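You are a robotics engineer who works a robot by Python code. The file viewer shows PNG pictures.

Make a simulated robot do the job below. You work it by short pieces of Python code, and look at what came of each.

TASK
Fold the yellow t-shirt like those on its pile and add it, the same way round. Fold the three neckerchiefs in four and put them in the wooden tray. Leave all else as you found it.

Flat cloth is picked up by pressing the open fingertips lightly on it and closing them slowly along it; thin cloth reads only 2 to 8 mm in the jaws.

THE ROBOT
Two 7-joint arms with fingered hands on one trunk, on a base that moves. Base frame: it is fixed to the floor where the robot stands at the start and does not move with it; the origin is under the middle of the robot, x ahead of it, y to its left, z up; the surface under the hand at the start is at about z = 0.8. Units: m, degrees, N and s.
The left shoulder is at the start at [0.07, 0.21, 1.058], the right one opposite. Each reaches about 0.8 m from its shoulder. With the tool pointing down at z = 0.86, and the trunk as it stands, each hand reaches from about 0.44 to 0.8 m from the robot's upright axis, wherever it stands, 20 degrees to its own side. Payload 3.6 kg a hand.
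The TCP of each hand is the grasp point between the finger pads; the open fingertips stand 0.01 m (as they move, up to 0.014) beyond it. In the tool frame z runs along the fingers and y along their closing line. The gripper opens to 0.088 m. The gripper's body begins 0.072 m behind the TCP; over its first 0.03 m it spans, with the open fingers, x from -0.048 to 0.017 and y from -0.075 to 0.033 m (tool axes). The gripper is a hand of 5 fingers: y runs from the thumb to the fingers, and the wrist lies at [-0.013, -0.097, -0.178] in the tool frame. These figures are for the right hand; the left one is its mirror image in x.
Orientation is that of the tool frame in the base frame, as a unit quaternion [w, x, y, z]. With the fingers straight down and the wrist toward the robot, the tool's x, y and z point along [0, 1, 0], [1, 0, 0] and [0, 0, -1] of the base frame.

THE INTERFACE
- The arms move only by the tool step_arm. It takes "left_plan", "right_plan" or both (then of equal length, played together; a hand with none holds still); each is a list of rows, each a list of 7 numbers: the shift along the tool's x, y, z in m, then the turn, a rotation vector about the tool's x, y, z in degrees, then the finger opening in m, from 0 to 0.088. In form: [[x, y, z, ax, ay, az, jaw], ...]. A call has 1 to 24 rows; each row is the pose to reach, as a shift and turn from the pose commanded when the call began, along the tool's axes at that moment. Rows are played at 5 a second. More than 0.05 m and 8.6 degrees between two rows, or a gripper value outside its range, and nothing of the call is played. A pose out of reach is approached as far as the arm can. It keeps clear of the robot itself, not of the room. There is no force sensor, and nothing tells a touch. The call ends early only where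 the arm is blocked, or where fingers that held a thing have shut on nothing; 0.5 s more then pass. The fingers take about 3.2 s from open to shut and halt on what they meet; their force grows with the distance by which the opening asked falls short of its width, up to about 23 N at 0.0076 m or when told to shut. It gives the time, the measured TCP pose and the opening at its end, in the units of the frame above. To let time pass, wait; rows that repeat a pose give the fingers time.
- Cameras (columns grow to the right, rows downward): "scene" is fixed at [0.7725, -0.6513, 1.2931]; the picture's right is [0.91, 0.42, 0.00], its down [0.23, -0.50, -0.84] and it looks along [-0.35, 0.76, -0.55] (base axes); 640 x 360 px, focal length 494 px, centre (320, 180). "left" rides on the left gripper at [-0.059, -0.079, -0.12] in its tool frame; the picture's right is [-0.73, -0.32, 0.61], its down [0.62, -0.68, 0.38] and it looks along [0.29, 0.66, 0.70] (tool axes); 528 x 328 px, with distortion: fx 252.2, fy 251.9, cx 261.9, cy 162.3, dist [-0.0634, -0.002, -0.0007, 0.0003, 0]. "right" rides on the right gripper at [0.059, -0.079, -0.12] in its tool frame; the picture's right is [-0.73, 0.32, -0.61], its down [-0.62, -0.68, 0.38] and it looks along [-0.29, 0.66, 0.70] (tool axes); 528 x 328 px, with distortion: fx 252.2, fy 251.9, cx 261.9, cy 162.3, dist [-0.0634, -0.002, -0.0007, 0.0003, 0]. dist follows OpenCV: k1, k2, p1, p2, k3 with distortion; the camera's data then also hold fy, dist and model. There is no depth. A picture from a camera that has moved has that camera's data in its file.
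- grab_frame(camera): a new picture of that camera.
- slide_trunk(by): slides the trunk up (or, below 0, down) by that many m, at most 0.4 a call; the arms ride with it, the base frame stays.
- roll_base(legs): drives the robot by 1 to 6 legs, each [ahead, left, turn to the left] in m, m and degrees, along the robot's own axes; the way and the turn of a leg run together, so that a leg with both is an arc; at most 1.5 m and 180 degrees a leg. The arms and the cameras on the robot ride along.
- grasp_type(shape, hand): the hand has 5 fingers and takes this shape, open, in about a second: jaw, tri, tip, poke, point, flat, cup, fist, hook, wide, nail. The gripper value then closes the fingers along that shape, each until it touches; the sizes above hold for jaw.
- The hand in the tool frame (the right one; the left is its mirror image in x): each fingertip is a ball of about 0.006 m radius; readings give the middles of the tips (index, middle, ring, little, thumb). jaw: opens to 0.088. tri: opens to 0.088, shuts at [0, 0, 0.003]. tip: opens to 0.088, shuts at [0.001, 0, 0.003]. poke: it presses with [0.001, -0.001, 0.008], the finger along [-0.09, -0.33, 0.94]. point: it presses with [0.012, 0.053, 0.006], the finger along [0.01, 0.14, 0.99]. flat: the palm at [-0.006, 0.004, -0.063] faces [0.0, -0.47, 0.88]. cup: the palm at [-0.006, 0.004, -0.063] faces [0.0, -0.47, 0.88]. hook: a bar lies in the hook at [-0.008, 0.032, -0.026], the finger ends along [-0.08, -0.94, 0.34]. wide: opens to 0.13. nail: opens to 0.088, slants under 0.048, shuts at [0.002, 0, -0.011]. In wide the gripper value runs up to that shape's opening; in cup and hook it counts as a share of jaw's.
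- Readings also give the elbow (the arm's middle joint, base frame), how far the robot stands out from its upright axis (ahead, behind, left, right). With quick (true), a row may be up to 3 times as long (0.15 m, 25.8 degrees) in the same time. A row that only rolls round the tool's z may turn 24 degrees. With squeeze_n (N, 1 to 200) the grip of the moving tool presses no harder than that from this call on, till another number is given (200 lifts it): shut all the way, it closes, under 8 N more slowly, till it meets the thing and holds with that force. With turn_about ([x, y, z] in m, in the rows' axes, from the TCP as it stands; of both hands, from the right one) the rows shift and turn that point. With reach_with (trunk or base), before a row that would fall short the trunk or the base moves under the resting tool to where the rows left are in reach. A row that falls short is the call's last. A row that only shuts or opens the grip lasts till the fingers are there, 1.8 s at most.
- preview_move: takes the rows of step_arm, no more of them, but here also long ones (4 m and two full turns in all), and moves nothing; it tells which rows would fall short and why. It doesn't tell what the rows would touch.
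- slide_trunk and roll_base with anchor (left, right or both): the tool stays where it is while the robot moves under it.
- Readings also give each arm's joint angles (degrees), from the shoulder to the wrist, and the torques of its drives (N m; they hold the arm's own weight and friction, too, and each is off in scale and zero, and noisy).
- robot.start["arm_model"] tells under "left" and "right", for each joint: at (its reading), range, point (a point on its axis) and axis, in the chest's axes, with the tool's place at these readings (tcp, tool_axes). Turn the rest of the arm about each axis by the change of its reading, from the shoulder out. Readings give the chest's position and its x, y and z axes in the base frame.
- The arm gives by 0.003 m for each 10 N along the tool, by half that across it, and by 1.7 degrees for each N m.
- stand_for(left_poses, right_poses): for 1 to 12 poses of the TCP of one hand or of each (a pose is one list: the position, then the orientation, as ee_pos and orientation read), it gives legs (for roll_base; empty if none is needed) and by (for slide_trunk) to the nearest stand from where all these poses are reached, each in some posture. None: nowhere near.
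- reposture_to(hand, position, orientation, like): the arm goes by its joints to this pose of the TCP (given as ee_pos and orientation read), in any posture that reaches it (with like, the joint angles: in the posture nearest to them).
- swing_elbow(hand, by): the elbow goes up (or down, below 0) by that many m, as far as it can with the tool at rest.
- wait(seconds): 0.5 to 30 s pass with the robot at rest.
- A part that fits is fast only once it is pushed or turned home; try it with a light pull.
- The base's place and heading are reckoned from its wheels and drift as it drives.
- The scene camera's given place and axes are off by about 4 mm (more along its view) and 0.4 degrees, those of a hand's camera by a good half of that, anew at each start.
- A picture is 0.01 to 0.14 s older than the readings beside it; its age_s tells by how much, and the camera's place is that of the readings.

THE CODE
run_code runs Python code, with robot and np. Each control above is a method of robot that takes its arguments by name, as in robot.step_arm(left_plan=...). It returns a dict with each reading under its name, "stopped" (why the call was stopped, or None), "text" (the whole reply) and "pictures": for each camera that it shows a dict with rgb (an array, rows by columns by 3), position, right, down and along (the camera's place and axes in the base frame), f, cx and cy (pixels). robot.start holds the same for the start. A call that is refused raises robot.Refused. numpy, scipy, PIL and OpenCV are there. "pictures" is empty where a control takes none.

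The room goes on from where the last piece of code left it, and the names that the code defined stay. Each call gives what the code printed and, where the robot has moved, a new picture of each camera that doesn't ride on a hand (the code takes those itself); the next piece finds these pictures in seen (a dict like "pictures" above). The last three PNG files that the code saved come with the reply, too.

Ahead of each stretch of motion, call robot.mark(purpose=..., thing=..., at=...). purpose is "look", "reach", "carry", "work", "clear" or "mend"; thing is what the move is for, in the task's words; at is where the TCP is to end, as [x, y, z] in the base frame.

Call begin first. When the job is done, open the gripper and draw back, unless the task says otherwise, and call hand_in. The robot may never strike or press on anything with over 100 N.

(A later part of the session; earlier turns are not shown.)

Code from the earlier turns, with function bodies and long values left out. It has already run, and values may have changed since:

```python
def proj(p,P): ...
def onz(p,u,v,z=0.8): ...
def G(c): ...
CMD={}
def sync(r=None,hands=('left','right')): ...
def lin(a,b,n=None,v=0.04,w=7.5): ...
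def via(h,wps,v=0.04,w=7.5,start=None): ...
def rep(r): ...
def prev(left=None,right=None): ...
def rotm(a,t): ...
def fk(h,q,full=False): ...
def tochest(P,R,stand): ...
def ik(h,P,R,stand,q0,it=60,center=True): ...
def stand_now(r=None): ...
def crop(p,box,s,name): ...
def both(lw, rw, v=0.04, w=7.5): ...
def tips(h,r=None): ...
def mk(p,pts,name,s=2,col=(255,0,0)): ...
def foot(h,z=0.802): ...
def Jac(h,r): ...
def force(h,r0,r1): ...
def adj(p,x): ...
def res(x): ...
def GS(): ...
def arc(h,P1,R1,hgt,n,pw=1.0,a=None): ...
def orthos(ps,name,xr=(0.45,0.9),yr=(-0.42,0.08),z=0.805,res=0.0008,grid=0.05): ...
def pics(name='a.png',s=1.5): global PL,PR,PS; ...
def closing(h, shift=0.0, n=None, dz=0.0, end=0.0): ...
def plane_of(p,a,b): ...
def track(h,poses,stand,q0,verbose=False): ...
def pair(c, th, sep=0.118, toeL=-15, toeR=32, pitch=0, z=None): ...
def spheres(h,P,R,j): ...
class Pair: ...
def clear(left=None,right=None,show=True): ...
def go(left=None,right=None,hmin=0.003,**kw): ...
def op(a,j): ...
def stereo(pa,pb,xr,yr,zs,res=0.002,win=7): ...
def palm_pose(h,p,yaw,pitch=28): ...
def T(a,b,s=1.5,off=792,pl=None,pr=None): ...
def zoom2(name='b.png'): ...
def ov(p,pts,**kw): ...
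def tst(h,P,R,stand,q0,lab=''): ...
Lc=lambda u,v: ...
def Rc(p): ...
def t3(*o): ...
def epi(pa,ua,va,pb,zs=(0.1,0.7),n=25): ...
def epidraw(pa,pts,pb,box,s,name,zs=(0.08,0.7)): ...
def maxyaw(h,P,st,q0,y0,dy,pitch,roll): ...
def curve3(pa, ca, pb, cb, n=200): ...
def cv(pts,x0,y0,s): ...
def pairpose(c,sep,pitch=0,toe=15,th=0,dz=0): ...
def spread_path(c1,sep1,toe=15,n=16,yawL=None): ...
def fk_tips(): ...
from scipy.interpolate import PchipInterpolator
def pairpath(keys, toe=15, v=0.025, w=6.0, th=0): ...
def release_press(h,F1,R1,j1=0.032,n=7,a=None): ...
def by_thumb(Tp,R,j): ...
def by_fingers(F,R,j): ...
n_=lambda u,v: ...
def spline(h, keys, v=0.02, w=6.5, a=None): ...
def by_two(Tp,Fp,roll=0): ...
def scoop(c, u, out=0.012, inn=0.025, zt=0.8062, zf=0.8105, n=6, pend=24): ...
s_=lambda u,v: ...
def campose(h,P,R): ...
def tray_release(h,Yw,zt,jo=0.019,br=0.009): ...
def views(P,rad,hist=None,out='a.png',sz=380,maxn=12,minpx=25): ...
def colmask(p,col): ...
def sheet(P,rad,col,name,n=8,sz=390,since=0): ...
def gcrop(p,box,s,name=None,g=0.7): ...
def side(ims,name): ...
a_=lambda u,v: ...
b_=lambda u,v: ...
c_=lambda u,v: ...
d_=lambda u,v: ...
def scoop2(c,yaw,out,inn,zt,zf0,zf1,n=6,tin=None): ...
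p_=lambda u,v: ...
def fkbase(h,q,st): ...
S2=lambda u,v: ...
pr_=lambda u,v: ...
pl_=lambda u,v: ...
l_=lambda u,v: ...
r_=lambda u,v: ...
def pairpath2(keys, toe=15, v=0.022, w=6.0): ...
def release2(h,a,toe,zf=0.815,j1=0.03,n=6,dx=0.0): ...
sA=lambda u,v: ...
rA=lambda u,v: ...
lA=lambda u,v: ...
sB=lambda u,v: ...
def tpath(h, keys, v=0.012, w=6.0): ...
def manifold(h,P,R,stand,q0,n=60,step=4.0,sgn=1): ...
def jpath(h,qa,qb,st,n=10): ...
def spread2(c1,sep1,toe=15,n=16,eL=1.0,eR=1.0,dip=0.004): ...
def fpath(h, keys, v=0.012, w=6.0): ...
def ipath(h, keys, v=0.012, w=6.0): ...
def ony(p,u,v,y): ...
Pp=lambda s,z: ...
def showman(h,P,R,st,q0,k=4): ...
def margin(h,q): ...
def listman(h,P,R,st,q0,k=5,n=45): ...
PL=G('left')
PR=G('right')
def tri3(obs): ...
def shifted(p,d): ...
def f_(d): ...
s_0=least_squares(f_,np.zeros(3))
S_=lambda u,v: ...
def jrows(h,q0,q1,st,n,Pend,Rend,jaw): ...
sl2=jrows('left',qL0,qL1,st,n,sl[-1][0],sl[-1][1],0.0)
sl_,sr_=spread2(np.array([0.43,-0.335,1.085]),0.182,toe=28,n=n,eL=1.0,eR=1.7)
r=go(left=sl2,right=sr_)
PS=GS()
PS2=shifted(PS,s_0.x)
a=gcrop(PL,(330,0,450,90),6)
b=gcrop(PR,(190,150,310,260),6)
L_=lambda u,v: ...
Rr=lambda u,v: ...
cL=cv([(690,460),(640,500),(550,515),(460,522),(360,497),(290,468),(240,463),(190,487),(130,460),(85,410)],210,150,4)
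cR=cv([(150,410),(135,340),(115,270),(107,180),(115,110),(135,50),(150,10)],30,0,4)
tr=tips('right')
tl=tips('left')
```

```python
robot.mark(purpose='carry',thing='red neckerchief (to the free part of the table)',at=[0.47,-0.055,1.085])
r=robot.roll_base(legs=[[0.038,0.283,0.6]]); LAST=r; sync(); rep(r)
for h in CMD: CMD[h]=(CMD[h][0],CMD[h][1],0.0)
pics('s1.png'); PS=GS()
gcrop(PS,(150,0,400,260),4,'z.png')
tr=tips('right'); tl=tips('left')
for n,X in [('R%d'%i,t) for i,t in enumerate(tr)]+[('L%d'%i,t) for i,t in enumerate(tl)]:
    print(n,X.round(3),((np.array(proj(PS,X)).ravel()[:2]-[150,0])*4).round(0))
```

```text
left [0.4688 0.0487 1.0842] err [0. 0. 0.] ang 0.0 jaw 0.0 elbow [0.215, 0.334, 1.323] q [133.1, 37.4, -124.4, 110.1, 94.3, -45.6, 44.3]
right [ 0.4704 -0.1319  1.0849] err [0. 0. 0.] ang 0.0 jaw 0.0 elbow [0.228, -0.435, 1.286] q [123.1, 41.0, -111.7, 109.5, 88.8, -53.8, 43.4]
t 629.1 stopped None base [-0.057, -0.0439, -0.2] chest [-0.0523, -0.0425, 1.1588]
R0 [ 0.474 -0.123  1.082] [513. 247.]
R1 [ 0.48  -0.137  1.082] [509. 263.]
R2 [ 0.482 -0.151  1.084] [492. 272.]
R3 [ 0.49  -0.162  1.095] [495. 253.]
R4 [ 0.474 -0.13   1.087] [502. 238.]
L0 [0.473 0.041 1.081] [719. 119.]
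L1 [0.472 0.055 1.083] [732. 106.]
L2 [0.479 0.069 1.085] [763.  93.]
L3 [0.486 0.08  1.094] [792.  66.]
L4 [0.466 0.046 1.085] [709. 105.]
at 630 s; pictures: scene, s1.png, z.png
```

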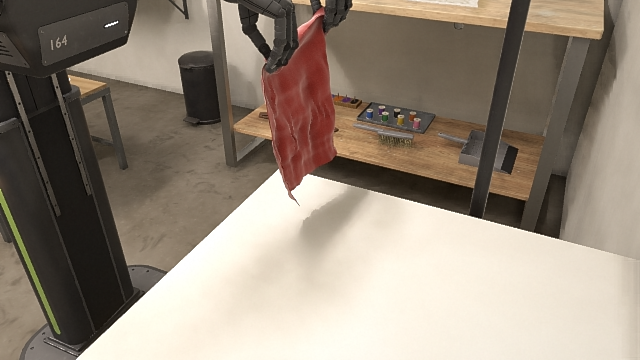

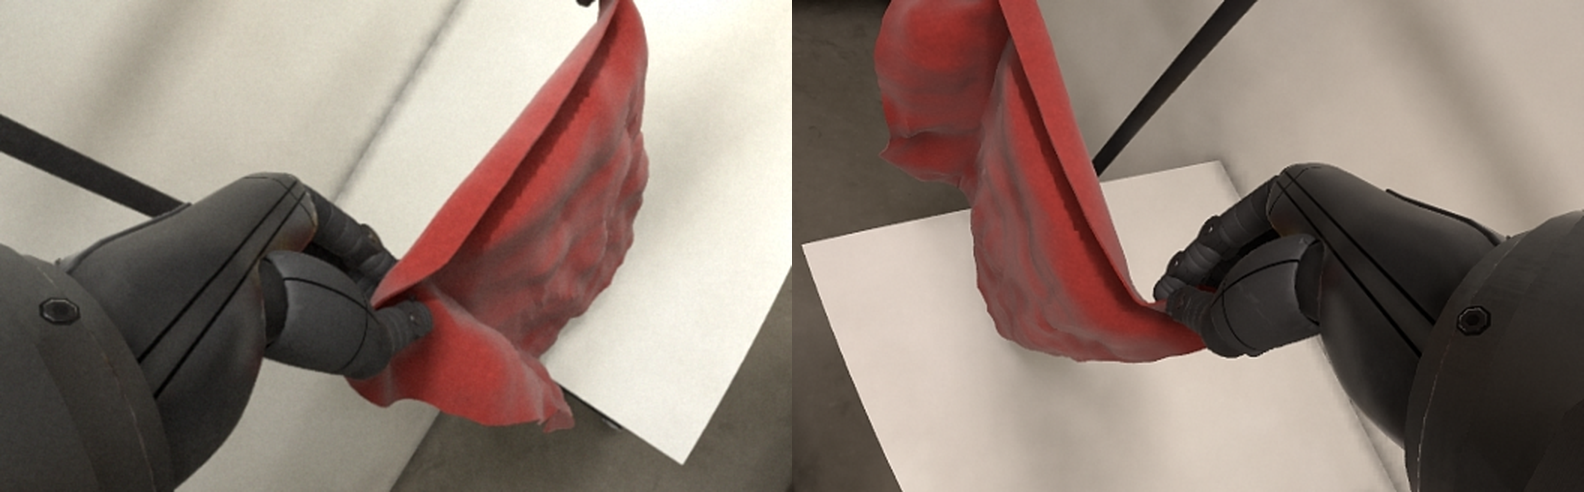

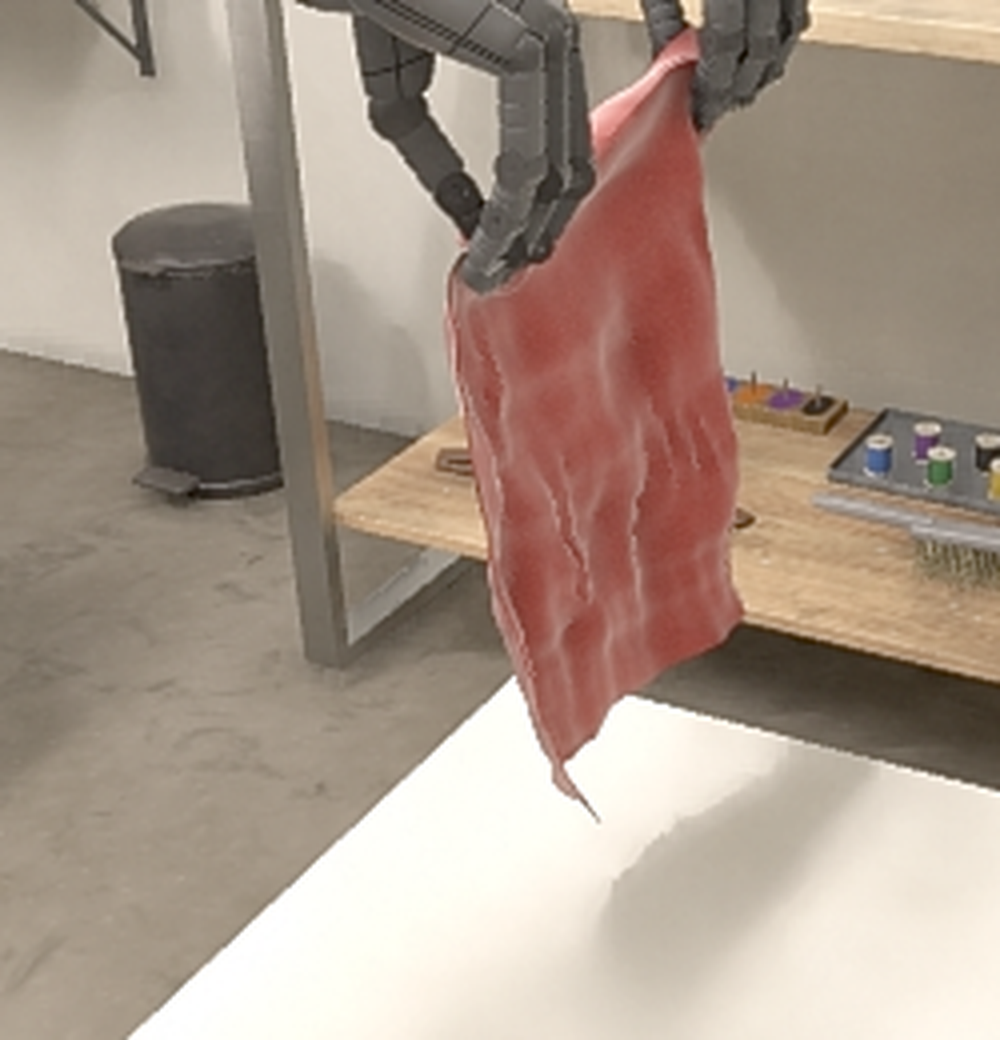

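```python
print('corner L',onz(PL,683/1.5,465/1.5,0.8),' R',onz(PR,10/1.5,246/1.5,0.8), tri3([(PL,683/1.5,465/1.5),(PR,10/1.5,246/1.5)]))
print('front L',onz(PL,790/1.5,268/1.5,0.8),'front R',onz(PR,(900-792)/1.5,490/1.5,0.8))
print('left L',onz(PL,560/1.5,387/1.5,0.8),'left R',onz(PR,(970-792)/1.5,209/1.5,0.8),onz(PR,(1218-792)/1.5,161/1.5,0.8))
print('scene corner',onz(PS,281,168,0.8), onz(PS,76,359,0.8), onz(PS,620,256,0.8))
for n,X in dict(a=(0.404+0.04,-0.225+0.294,0.872)).items(): print(np.array(proj(PS,np.array(X))).ravel())
# bottom right corner
print(ony(PS,150+598/4,822/4,-0.15) if True else '')
```

```text
corner L [0.37200652 0.05924819 0.8       ]  R [0.37834805 0.05620723 0.8       ] (array([0.3752, 0.0596, 0.7925]), array([0.0032, 0.0032]))
front L [ 0.36513608 -0.12497946  0.8       ] front R [ 0.36854671 -0.16357944  0.8       ]
left L [0.48422815 0.05732987 0.8       ] left R [0.52433693 0.05115863 0.8       ] [0.98204522 0.03192494 0.8       ]
scene corner [0.36960663 0.05605826 0.8       ] [ 0.36107072 -0.43021616  0.8       ] [0.95242166 0.0526143  0.8       ]
[319.201241   139.91569712]
[ 0.515 -0.15   0.889]
at 630 s; pictures: none, as the robot has not moved
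```

```python
yc=-0.056; sp=0.180
c0=(CMD['left'][0]+CMD['right'][0])/2
keys=[(c0[0],c0[1],c0[2],0.181,0),(0.39,yc+0.004,1.08,sp,-15),(0.335,yc,1.055,sp,-28),(0.330,yc,0.99,sp,-28),(0.342,yc,0.925,sp,-24),(0.385,yc,0.885,sp,-17),(0.46,yc,0.868,sp,-10),(0.56,yc,0.865,sp,-6),(0.635,yc,0.865,sp,-3)]
try:
    il,ir=pairpath(keys[1:],toe=28,v=0.016)
    print(len(il)); 
    for a,b in list(zip(il,ir))[:4]: print(a[0].round(3),b[0].round(3))
except Exception as e: print('E',e)
il2,ir2=pairpath(keys,toe=28,v=0.016); print(len(il2))
for a,b in list(zip(il2,ir2))[:4]: print(a[0].round(3),b[0].round(3))
```

```text
38
[0.459 0.047 1.084] [ 0.459 -0.134  1.084]
[0.448 0.045 1.084] [ 0.448 -0.135  1.084]
[0.436 0.043 1.084] [ 0.436 -0.137  1.084]
[0.424 0.042 1.083] [ 0.424 -0.138  1.083]
38
[0.469 0.049 1.085] [ 0.469 -0.132  1.085]
[0.463 0.048 1.084] [ 0.463 -0.133  1.084]
[0.453 0.046 1.084] [ 0.453 -0.134  1.084]
[0.438 0.044 1.083] [ 0.438 -0.136  1.083]
at 630 s; pictures: none, as the robot has not moved
```

```python
def skew(il,ir,k=0.010,ramp=8):
    L=[];R=[]
    for i,(a,b) in enumerate(zip(il,ir)):
        c=(a[0]+b[0])/2
        if c[0]<0.37 or c[2]>1.04: d=np.array([0,0,-1.0])
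        else:
            d=np.array([max(0.37,c[0]-0.15),c[1],0.8])-c; d/=np.linalg.norm(d)
        s=min(1,(i+1)/ramp)*k
        L.append((a[0]+s*d,a[1],a[2])); R.append((b[0]-s*d,b[1],b[2]))
    return L,R
IL,IR=skew(il,ir)
for i,(a,b) in enumerate(zip(IL,IR)):
    if i%3==0: print(i,a[0].round(3),b[0].round(3))
k1=[i for i,a in enumerate(il) if a[0][0]>0.43 and a[0][2]<0.9][0]; print(k1)
prev(left=IL[:24],right=IR[:24]); clear(left=IL,right=IR)
```

```text
0 [0.459 0.047 1.083] [ 0.459 -0.134  1.086]
3 [0.424 0.042 1.078] [ 0.424 -0.138  1.088]
6 [0.384 0.037 1.07 ] [ 0.384 -0.143  1.088]
9 [0.338 0.034 1.05 ] [ 0.338 -0.146  1.07 ]
12 [0.331 0.034 1.005] [ 0.331 -0.146  1.025]
15 [0.333 0.034 0.949] [ 0.333 -0.146  0.969]
18 [0.352 0.034 0.899] [ 0.352 -0.146  0.919]
21 [0.395 0.034 0.871] [ 0.402 -0.146  0.889]
24 [0.444 0.034 0.862] [ 0.46  -0.146  0.875]
27 [0.493 0.034 0.862] [ 0.511 -0.146  0.871]
30 [0.539 0.034 0.861] [ 0.558 -0.146  0.869]
33 [0.58  0.034 0.861] [ 0.599 -0.146  0.869]
36 [0.616 0.034 0.861] [ 0.634 -0.146  0.869]
23
every row is in reach
left fingertips at the last pose, as now bent (base frame): [[0.431, 0.027, 0.86], [0.43, 0.041, 0.861], [0.437, 0.055, 0.862], [0.447, 0.065, 0.87], [0.425, 0.032, 0.864]]
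right fingertips at the last pose, as now bent (base frame): [[0.443, -0.138, 0.876], [0.45, -0.151, 0.874], [0.452, -0.166, 0.876], [0.462, -0.176, 0.885], [0.445, -0.144, 0.88]]
clear: hands 0.102 (row 2) poles 0.056 (row 37) wall 0.278
at 632 s; pictures: scene
```

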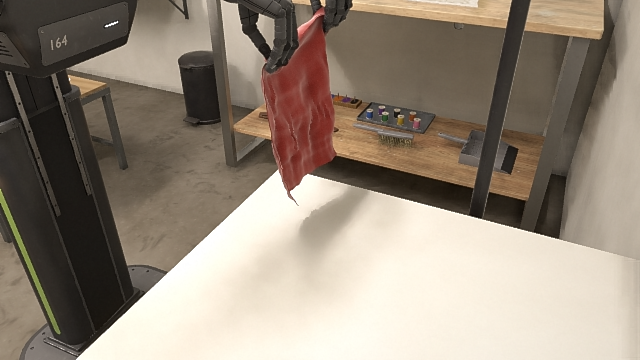

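```python
robot.mark(purpose='work',thing='red neckerchief (lay it flat over the table edge)',at=[0.435,-0.056,0.87])
r=go(left=IL[:24],right=IR[:24]); print(r['stopped'])
pics('s1.png'); PS=GS()
gcrop(PS,(170,90,370,260),5,'z.png')
```

```text
clear: hands 0.102 (row 2) poles 0.212 (row 0) wall 0.465
left [0.4279 0.034  0.864 ] err [0.5 0.  0.4] ang 0.5 jaw 0.0 elbow [0.278, 0.322, 1.2] q [102.2, 34.8, -125.0, 109.9, 67.0, -39.9, 60.8]
right [ 0.4414 -0.1462  0.8787] err [ 0.6 -0.2  0.2] ang 0.2 jaw 0.0 elbow [0.264, -0.43, 1.2] q [102.5, 39.4, -122.8, 108.5, 73.0, -40.4, 51.5]
t 637.8 stopped None base [-0.057, -0.0438, -0.2] chest [-0.0522, -0.0435, 1.1604]
None
at 639 s; pictures: scene, s1.png, z.png
```

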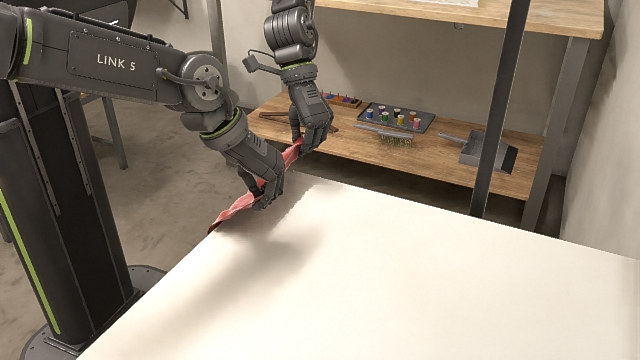

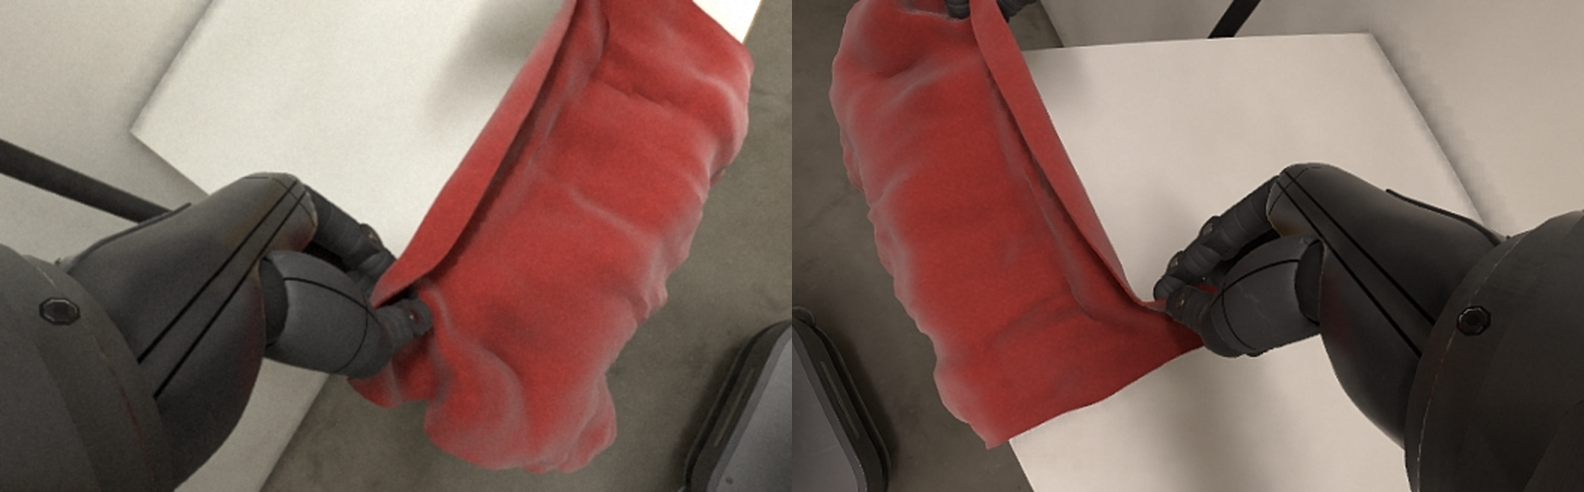

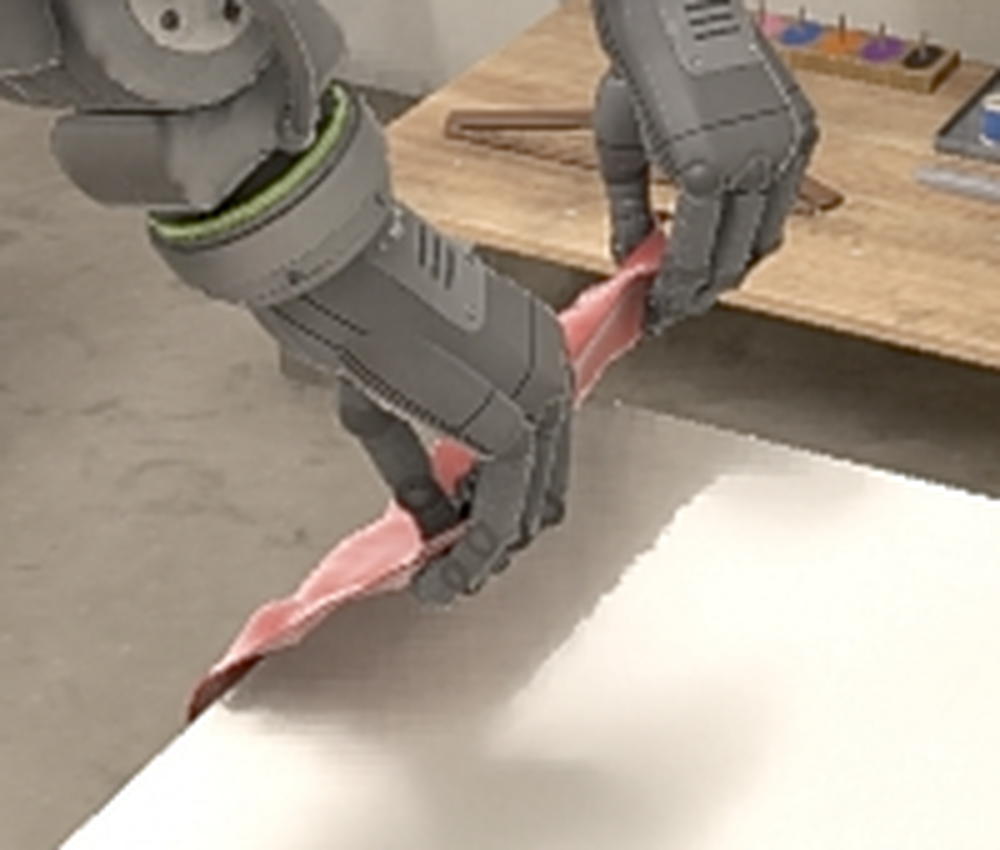

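```python
print('right side',onz(PR,(1000-792)/1.5,443/1.5,0.81),onz(PL,745/1.5,45/1.5,0.81))
for uv in [(385,407),(428,402),(425,430),(450,460),(520,470),(570,472),(612,440)]:
    print(uv,[onz(PL,uv[0]/1.5,uv[1]/1.5,z).round(3) for z in (0.80,0.82,0.84)])
a=gcrop(PL,(210,170,430,328),4); b=gcrop(PR,(10,0,180,160),4)
side([a,b],'z.png')
```

```text
right side [ 0.36614895 -0.16044263  0.81      ] [ 0.36143781 -0.16012203  0.81      ]
(385, 407) [array([0.445, 0.092, 0.8  ]), array([0.436, 0.085, 0.82 ]), array([0.428, 0.077, 0.84 ])]
(428, 402) [array([0.424, 0.074, 0.8  ]), array([0.418, 0.069, 0.82 ]), array([0.411, 0.063, 0.84 ])]
(425, 430) [array([0.418, 0.088, 0.8  ]), array([0.412, 0.081, 0.82 ]), array([0.407, 0.074, 0.84 ])]
(450, 460) [array([0.4  , 0.092, 0.8  ]), array([0.396, 0.084, 0.82 ]), array([0.392, 0.077, 0.84 ])]
(520, 470) [array([0.369, 0.074, 0.8  ]), array([0.368, 0.069, 0.82 ]), array([0.367, 0.063, 0.84 ])]
(570, 472) [array([0.351, 0.062, 0.8  ]), array([0.352, 0.057, 0.82 ]), array([0.353, 0.053, 0.84 ])]
(612, 440) [array([0.343, 0.04 , 0.8  ]), array([0.344, 0.038, 0.82 ]), array([0.346, 0.035, 0.84 ])]
at 639 s; pictures: z.png
```

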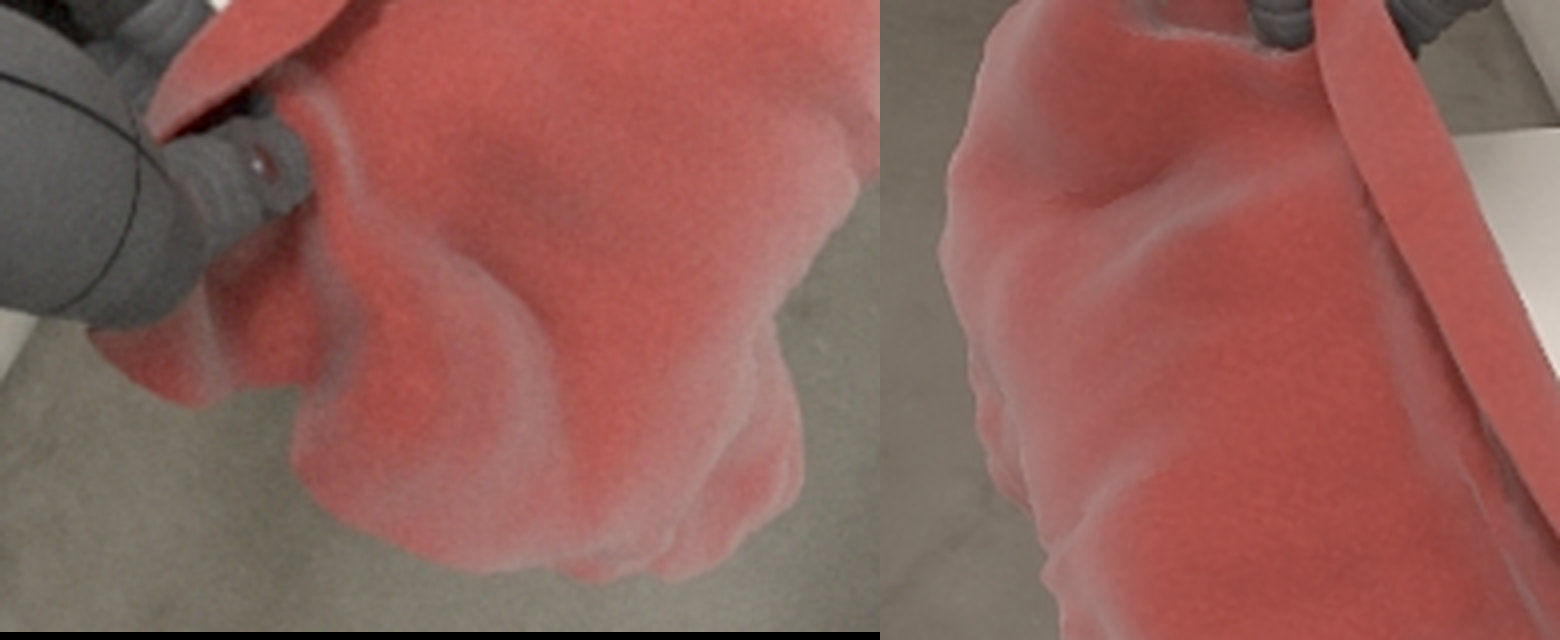

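```python
prev(left=IL[24:],right=IR[24:])
robot.mark(purpose='work',thing='red neckerchief (lay it flat over the table edge)',at=[0.635,-0.056,0.865])
r=go(left=IL[24:],right=IR[24:]); print(r['stopped'])
pics('s1.png'); PS=GS()
gcrop(PS,(200,110,450,280),4.5,'z.png')
```

```text
every row is in reach
left fingertips at the last pose, as now bent (base frame): [[0.631, 0.026, 0.858], [0.629, 0.041, 0.859], [0.636, 0.055, 0.861], [0.644, 0.065, 0.871], [0.624, 0.031, 0.861]]
right fingertips at the last pose, as now bent (base frame): [[0.647, -0.138, 0.867], [0.654, -0.151, 0.866], [0.656, -0.166, 0.868], [0.665, -0.176, 0.879], [0.648, -0.144, 0.872]]
clear: hands 0.102 (row 4) poles 0.056 (row 13) wall 0.278
left [0.6258 0.0348 0.8609] err [-0.   0.8 -0.1] ang 0.3 jaw 0.0 elbow [0.315, 0.233, 1.142] q [89.1, 17.6, -114.2, 56.7, 96.2, -35.1, 13.6]
right [ 0.6451 -0.1459  0.8696] err [0.9 0.1 0.6] ang 0.2 jaw 0.0 elbow [0.3139, -0.319, 1.132] q [86.6, 17.3, -108.3, 48.7, 100.1, -38.8, 2.9]
t 643.8 stopped None base [-0.057, -0.0438, -0.2] chest [-0.0511, -0.0434, 1.1592]
None
at 644 s; pictures: scene, s1.png, z.png
```

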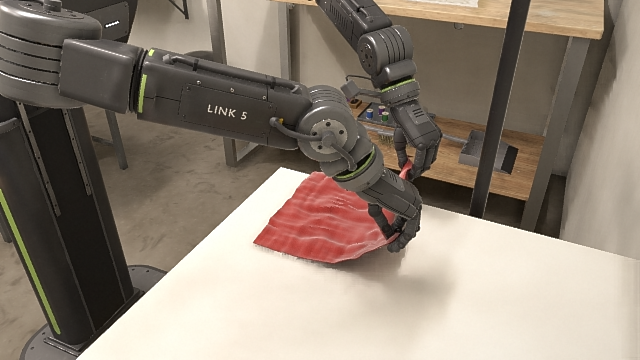

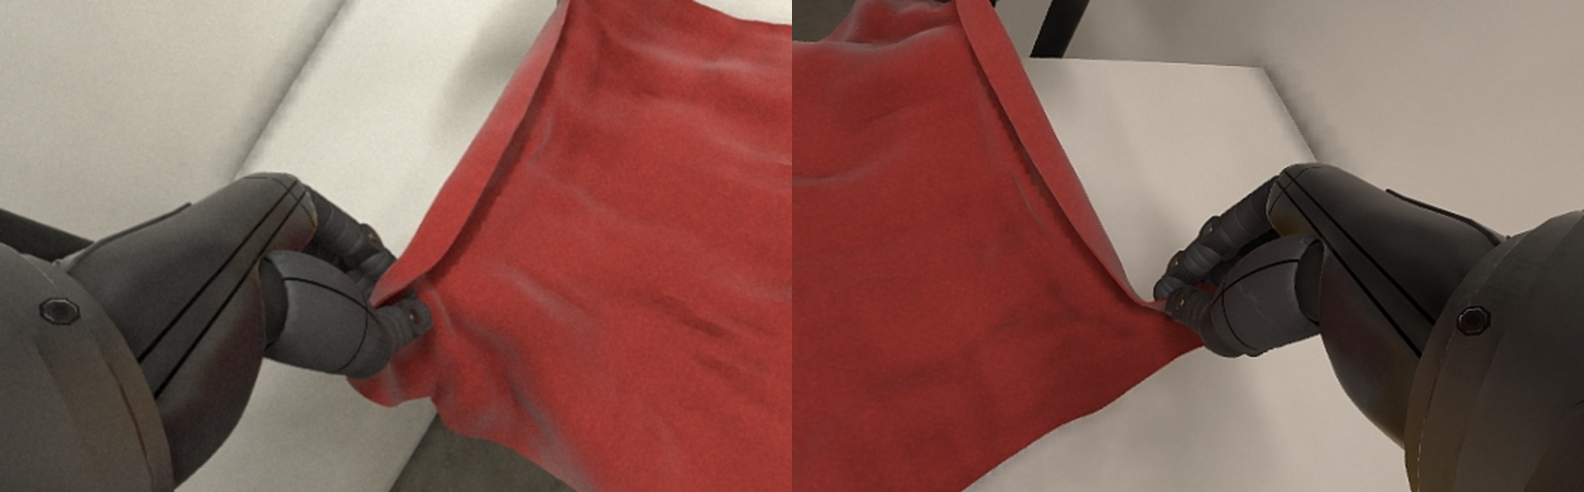

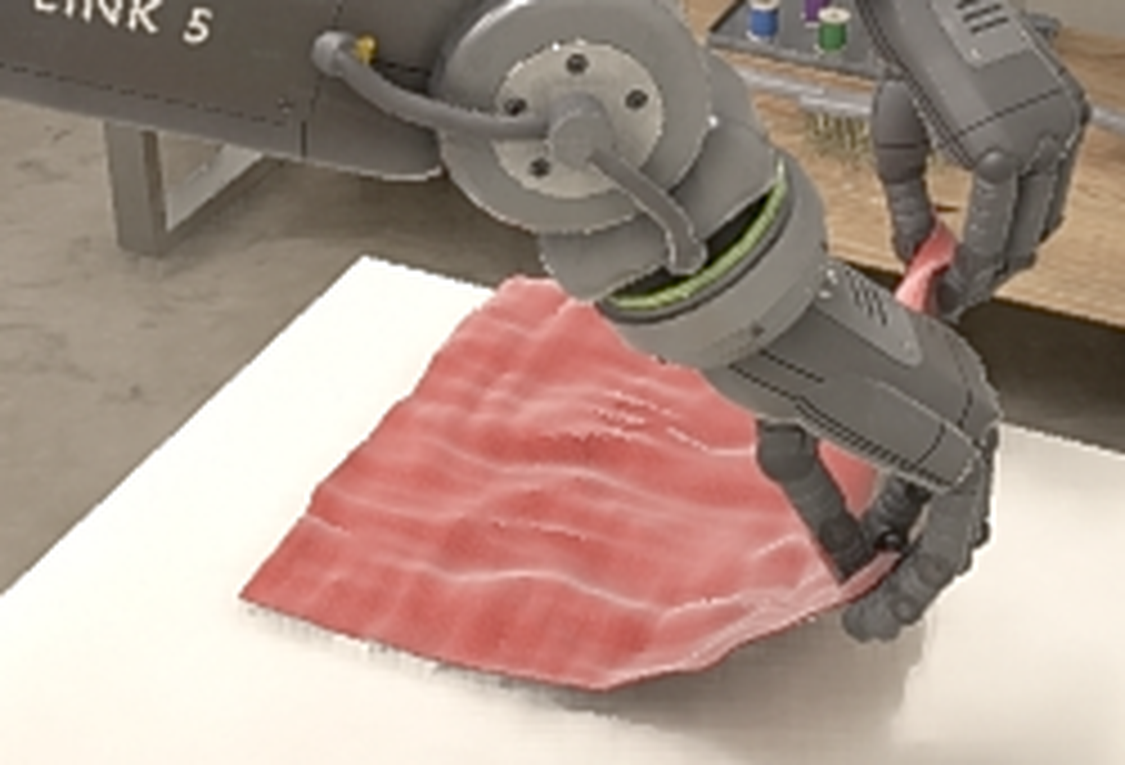

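```python
for uv in [(240,597),(305,515),(320,485),(410,395),(445,345),(490,300),(510,280),(420,660),(600,690)]:
    print(uv,onz(PS,200+uv[0]/4.5,110+uv[1]/4.5,0.806).round(3))
print('R side',[onz(PR,(u-792)/1.5,v/1.5,z).round(3) for u,v,z in [(965,490,0.808),(1030,445,0.812),(1095,412,0.83)]])
print('L side',[onz(PL,u/1.5,v/1.5,z).round(3) for u,v,z in [(578,490,0.805),(530,462,0.81),(490,440,0.815),(445,428,0.83)]])
orthos([PS],'o.png',xr=(0.35,0.72),yr=(-0.22,0.12),z=0.806,res=0.0005,grid=0.05)
```

```text
(240, 597) [ 0.442 -0.164  0.806]
(305, 515) [ 0.439 -0.115  0.806]
(320, 485) [ 0.435 -0.098  0.806]
(410, 395) [ 0.438 -0.033  0.806]
(445, 345) [0.434 0.005 0.806]
(490, 300) [0.436 0.043 0.806]
(510, 280) [0.437 0.06  0.806]
(420, 660) [ 0.512 -0.166  0.806]
(600, 690) [ 0.571 -0.154  0.806]
R side [array([ 0.56 , -0.166,  0.808]), array([ 0.588, -0.165,  0.812]), array([ 0.613, -0.167,  0.83 ])]
L side [array([0.552, 0.062, 0.805]), array([0.572, 0.064, 0.81 ]), array([0.589, 0.065, 0.815]), array([0.603, 0.069, 0.83 ])]
at 644 s; pictures: o.png
```

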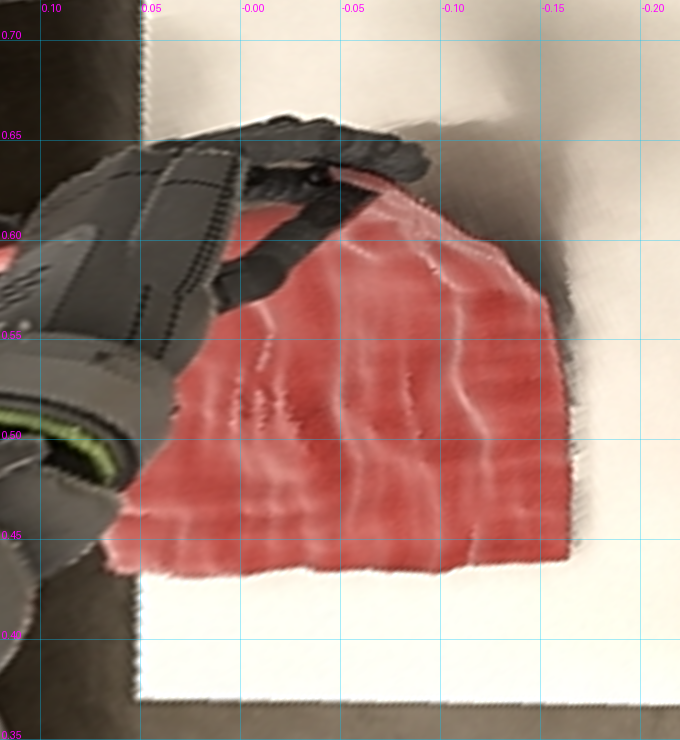

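```python
print(PL['position'],PR['position'])
print('table edge Lcam',[onz(PL,u/1.5,v/1.5,0.8).round(4) for u,v in [(437,420),(415,453),(392,488)]])
print('table edge Rcam',[onz(PR,(u-792)/1.5,v/1.5,0.8).round(4) for u,v in [(1035,58),(1150,62),(1262,67)]])
a=gcrop(PL,(220,230,420,328),5); b=gcrop(PR,(0,0,150,60),5)
side([a,b],'z.png')
gcrop(PS,(270,150,350,200),12,'z2.png')
```

```text
[0.5359 0.0196 0.9871] [ 0.5539 -0.1307  0.9964]
table edge Lcam [array([0.6215, 0.0784, 0.8   ]), array([0.6232, 0.0994, 0.8   ]), array([0.6248, 0.122 , 0.8   ])]
table edge Rcam [array([0.6984, 0.0429, 0.8   ]), array([0.8045, 0.0384, 0.8   ]), array([0.9863, 0.0322, 0.8   ])]
at 644 s; pictures: z.png, z2.png
```

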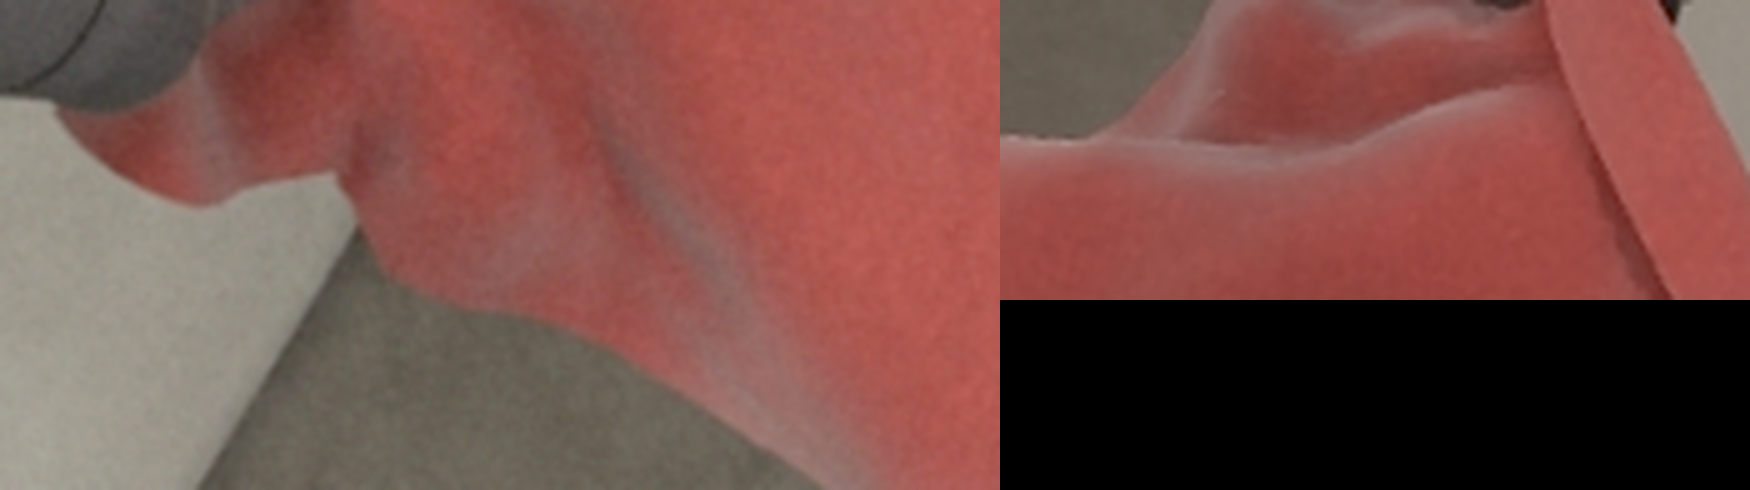

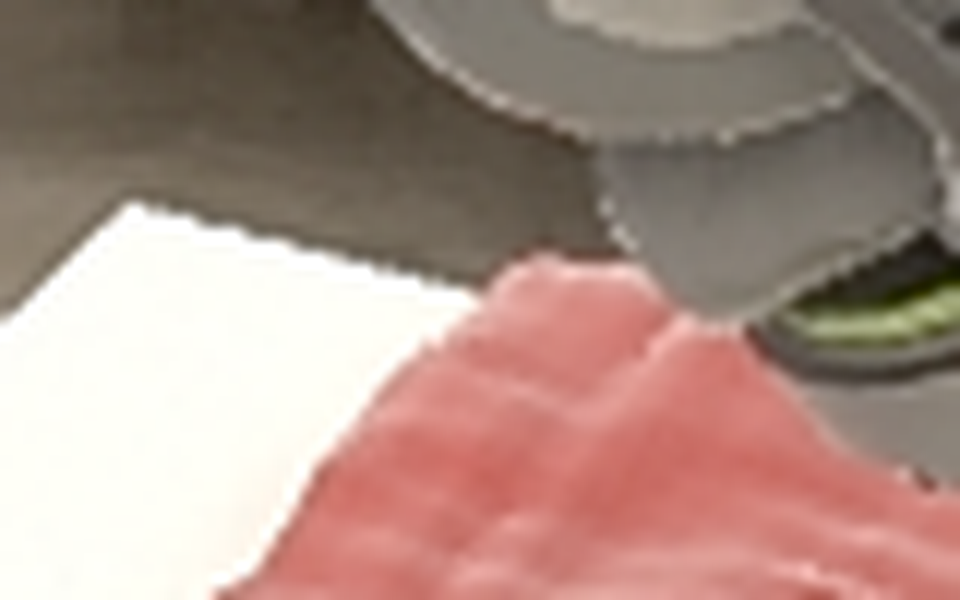

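```python
cL0=CMD['left']; cR0=CMD['right']
d_=np.array([0.024,0.013,0.0])
for pt in (-3,3,8):
    pl,pr=pairpose(np.array([0.635,-0.056,0.865]),0.18,pt,28)
    a=lin(cL0,(cL0[0]+d_,pl[1],0.0),n=5); b=lin(cR0,(cR0[0]+d_,pr[1],0.0),n=5)
    clear(left=a,right=b); prev(left=a,right=b)
```

```text
clear: hands 0.102 (row 0) poles 0.029 (row 4) wall 0.254
every row is in reach
left fingertips at the last pose, as now bent (base frame): [[0.655, 0.039, 0.858], [0.653, 0.054, 0.859], [0.66, 0.068, 0.861], [0.668, 0.078, 0.871], [0.648, 0.044, 0.862]]
right fingertips at the last pose, as now bent (base frame): [[0.671, -0.125, 0.867], [0.678, -0.138, 0.866], [0.68, -0.153, 0.868], [0.689, -0.163, 0.879], [0.672, -0.131, 0.871]]
clear: hands 0.102 (row 3) poles 0.036 (row 4) wall 0.262
every row is in reach
left fingertips at the last pose, as now bent (base frame): [[0.655, 0.039, 0.859], [0.653, 0.054, 0.86], [0.66, 0.068, 0.862], [0.667, 0.078, 0.872], [0.648, 0.044, 0.861]]
right fingertips at the last pose, as now bent (base frame): [[0.671, -0.125, 0.867], [0.678, -0.138, 0.867], [0.68, -0.153, 0.869], [0.688, -0.163, 0.881], [0.672, -0.131, 0.871]]
clear: hands 0.102 (row 0) poles 0.042 (row 4) wall 0.266
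every row is in reach
left fingertips at the last pose, as now bent (base frame): [[0.655, 0.039, 0.859], [0.654, 0.054, 0.86], [0.66, 0.068, 0.863], [0.666, 0.078, 0.874], [0.648, 0.044, 0.861]]
right fingertips at the last pose, as now bent (base frame): [[0.672, -0.125, 0.867], [0.678, -0.138, 0.868], [0.68, -0.153, 0.87], [0.687, -0.163, 0.882], [0.672, -0.131, 0.871]]
at 644 s; pictures: scene
```

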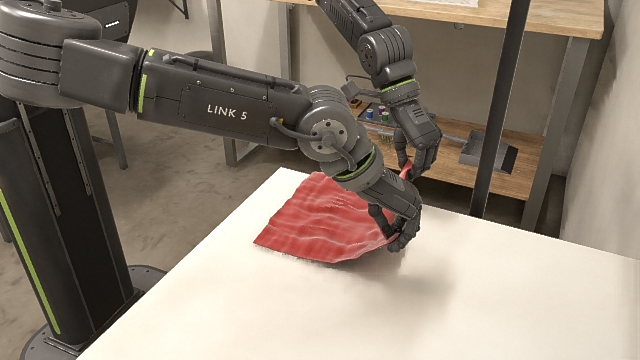

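```python
pl,pr=pairpose(np.array([0.635,-0.056,0.865]),0.18,2,28)
a=lin(cL0,(cL0[0]+d_,pl[1],0.0),n=4); b=lin(cR0,(cR0[0]+d_,pr[1],0.0),n=4)
robot.mark(purpose='work',thing='red neckerchief (lay it flat)',at=[0.659,-0.043,0.865])
r=go(left=a,right=b); print(r['stopped'])
pics('s1.png'); PS=GS()
orthos([PS],'o.png',xr=(0.35,0.72),yr=(-0.22,0.12),z=0.806,res=0.0005,grid=0.05)
```

```text
clear: hands 0.102 (row 2) poles 0.035 (row 3) wall 0.261
left [0.6501 0.0475 0.8615] err [0.3 0.5 0.5] ang 0.2 jaw 0.0 elbow [0.315, 0.232, 1.134] q [87.4, 17.3, -113.1, 52.4, 94.7, -31.3, 10.8]
right [ 0.6687 -0.1334  0.8692] err [ 0.5 -0.4  0.2] ang 0.4 jaw 0.0 elbow [0.317, -0.296, 1.121] q [84.4, 12.9, -106.4, 41.1, 99.5, -35.5, -0.7]
t 645.3 stopped None base [-0.057, -0.0438, -0.2] chest [-0.0511, -0.0434, 1.1592]
None
at 645 s; pictures: scene, s1.png, o.png
```

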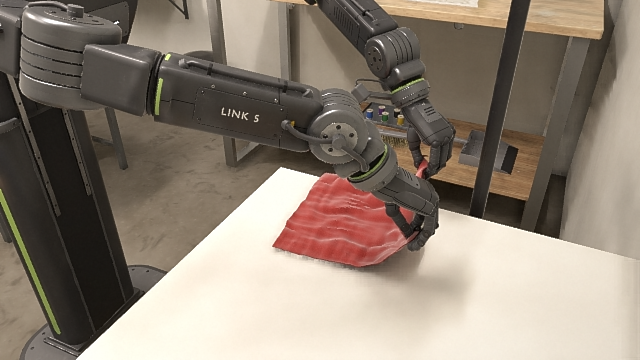

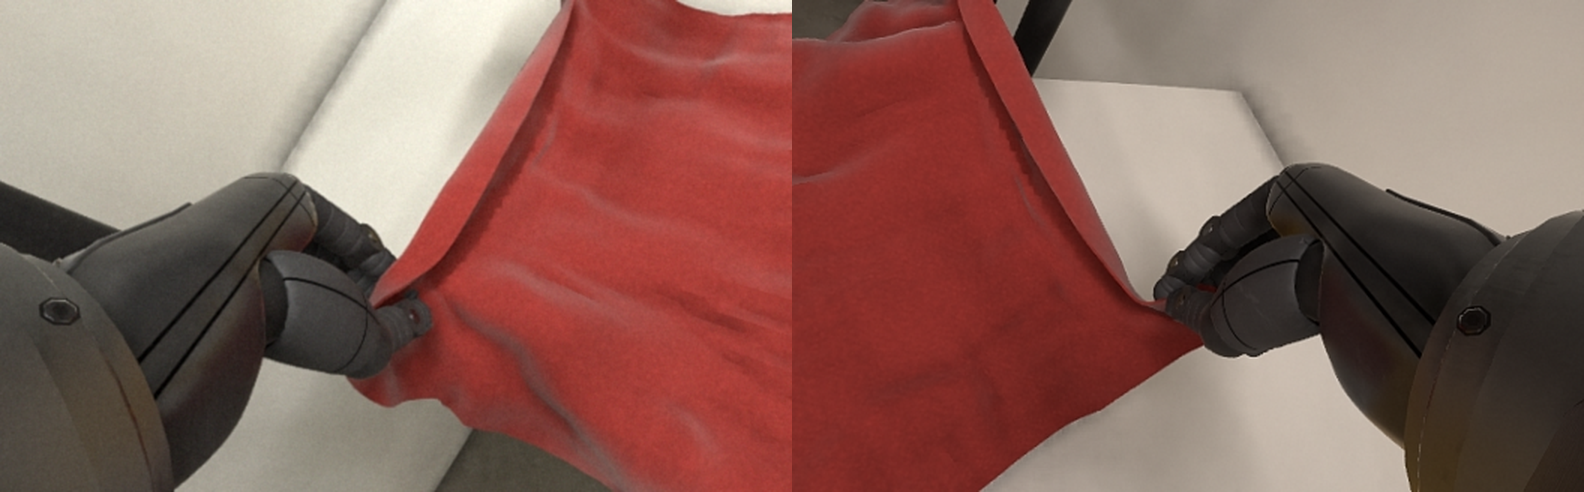

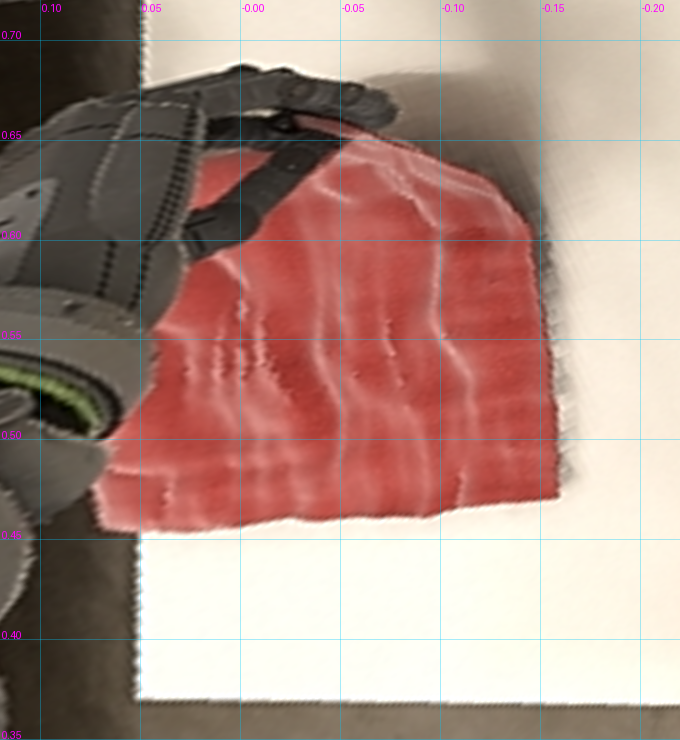

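```python
def twopath(keys,toe=28,v=0.016):
    # keys: (Lxyz,Rxyz,pitch); first = start
    K=np.array([list(k[0])+list(k[1])+[k[2]] for k in keys],float)
    d=np.maximum(np.linalg.norm(np.diff(K[:,:3],axis=0),axis=1),np.linalg.norm(np.diff(K[:,3:6],axis=0),axis=1))
    d=np.maximum(d,np.abs(np.diff(K[:,6]))*v/5.0)
    s=np.r_[0,np.cumsum(d)]; f=PchipInterpolator(s,K); n=int(np.ceil(s[-1]/v)); L=[];R=[]
    for i in range(1,n+1):
        k=f(s[-1]*i/n); pl,pr=pairpose(np.zeros(3),0.18,k[6],toe)
        L.append((k[:3].copy(),pl[1],0.0)); R.append((k[3:6].copy(),pr[1],0.0))
    return L,R
keys=[(CMD['left'][0],CMD['right'][0],2),((0.617,0.047,0.885),(0.64,-0.134,0.902),3),((0.574,0.046,0.893),(0.589,-0.135,0.912),8),((0.535,0.044,0.881),(0.540,-0.137,0.897),15),((0.505,0.043,0.856),(0.499,-0.138,0.864),25)]
FL,FR=twopath(keys,v=0.015); print(len(FL))
prev(left=FL,right=FR)
robot.mark(purpose='work',thing='red neckerchief (first fold)',at=[0.484,-0.048,0.824])
r=go(left=FL,right=FR); print(r['stopped'])
pics('s1.png'); PS=GS()
gcrop(PS,(220,130,420,290),5,'z.png')
```

```text
14
every row is in reach
left fingertips at the last pose, as now bent (base frame): [[0.511, 0.035, 0.856], [0.509, 0.05, 0.856], [0.514, 0.064, 0.861], [0.517, 0.074, 0.873], [0.503, 0.04, 0.856]]
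right fingertips at the last pose, as now bent (base frame): [[0.503, -0.13, 0.863], [0.509, -0.143, 0.866], [0.51, -0.158, 0.869], [0.513, -0.168, 0.882], [0.502, -0.136, 0.867]]
clear: hands 0.102 (row 13) poles 0.044 (row 0) wall 0.269
left [0.5047 0.0438 0.8561] err [-0.3  0.8  0.1] ang 0.4 jaw 0.0 elbow [0.259, 0.347, 1.109] q [81.0, 40.9, -112.3, 110.8, 2.8, -50.2, 83.1]
right [ 0.4984 -0.138   0.8649] err [-0.6 -0.   0.9] ang 0.3 jaw 0.0 elbow [0.254, -0.443, 1.117] q [82.7, 42.7, -113.4, 113.2, 2.9, -50.1, 83.7]
t 648.8 stopped None base [-0.057, -0.0438, -0.2] chest [-0.0524, -0.0434, 1.1593]
None
at 649 s; pictures: scene, s1.png, z.png
```

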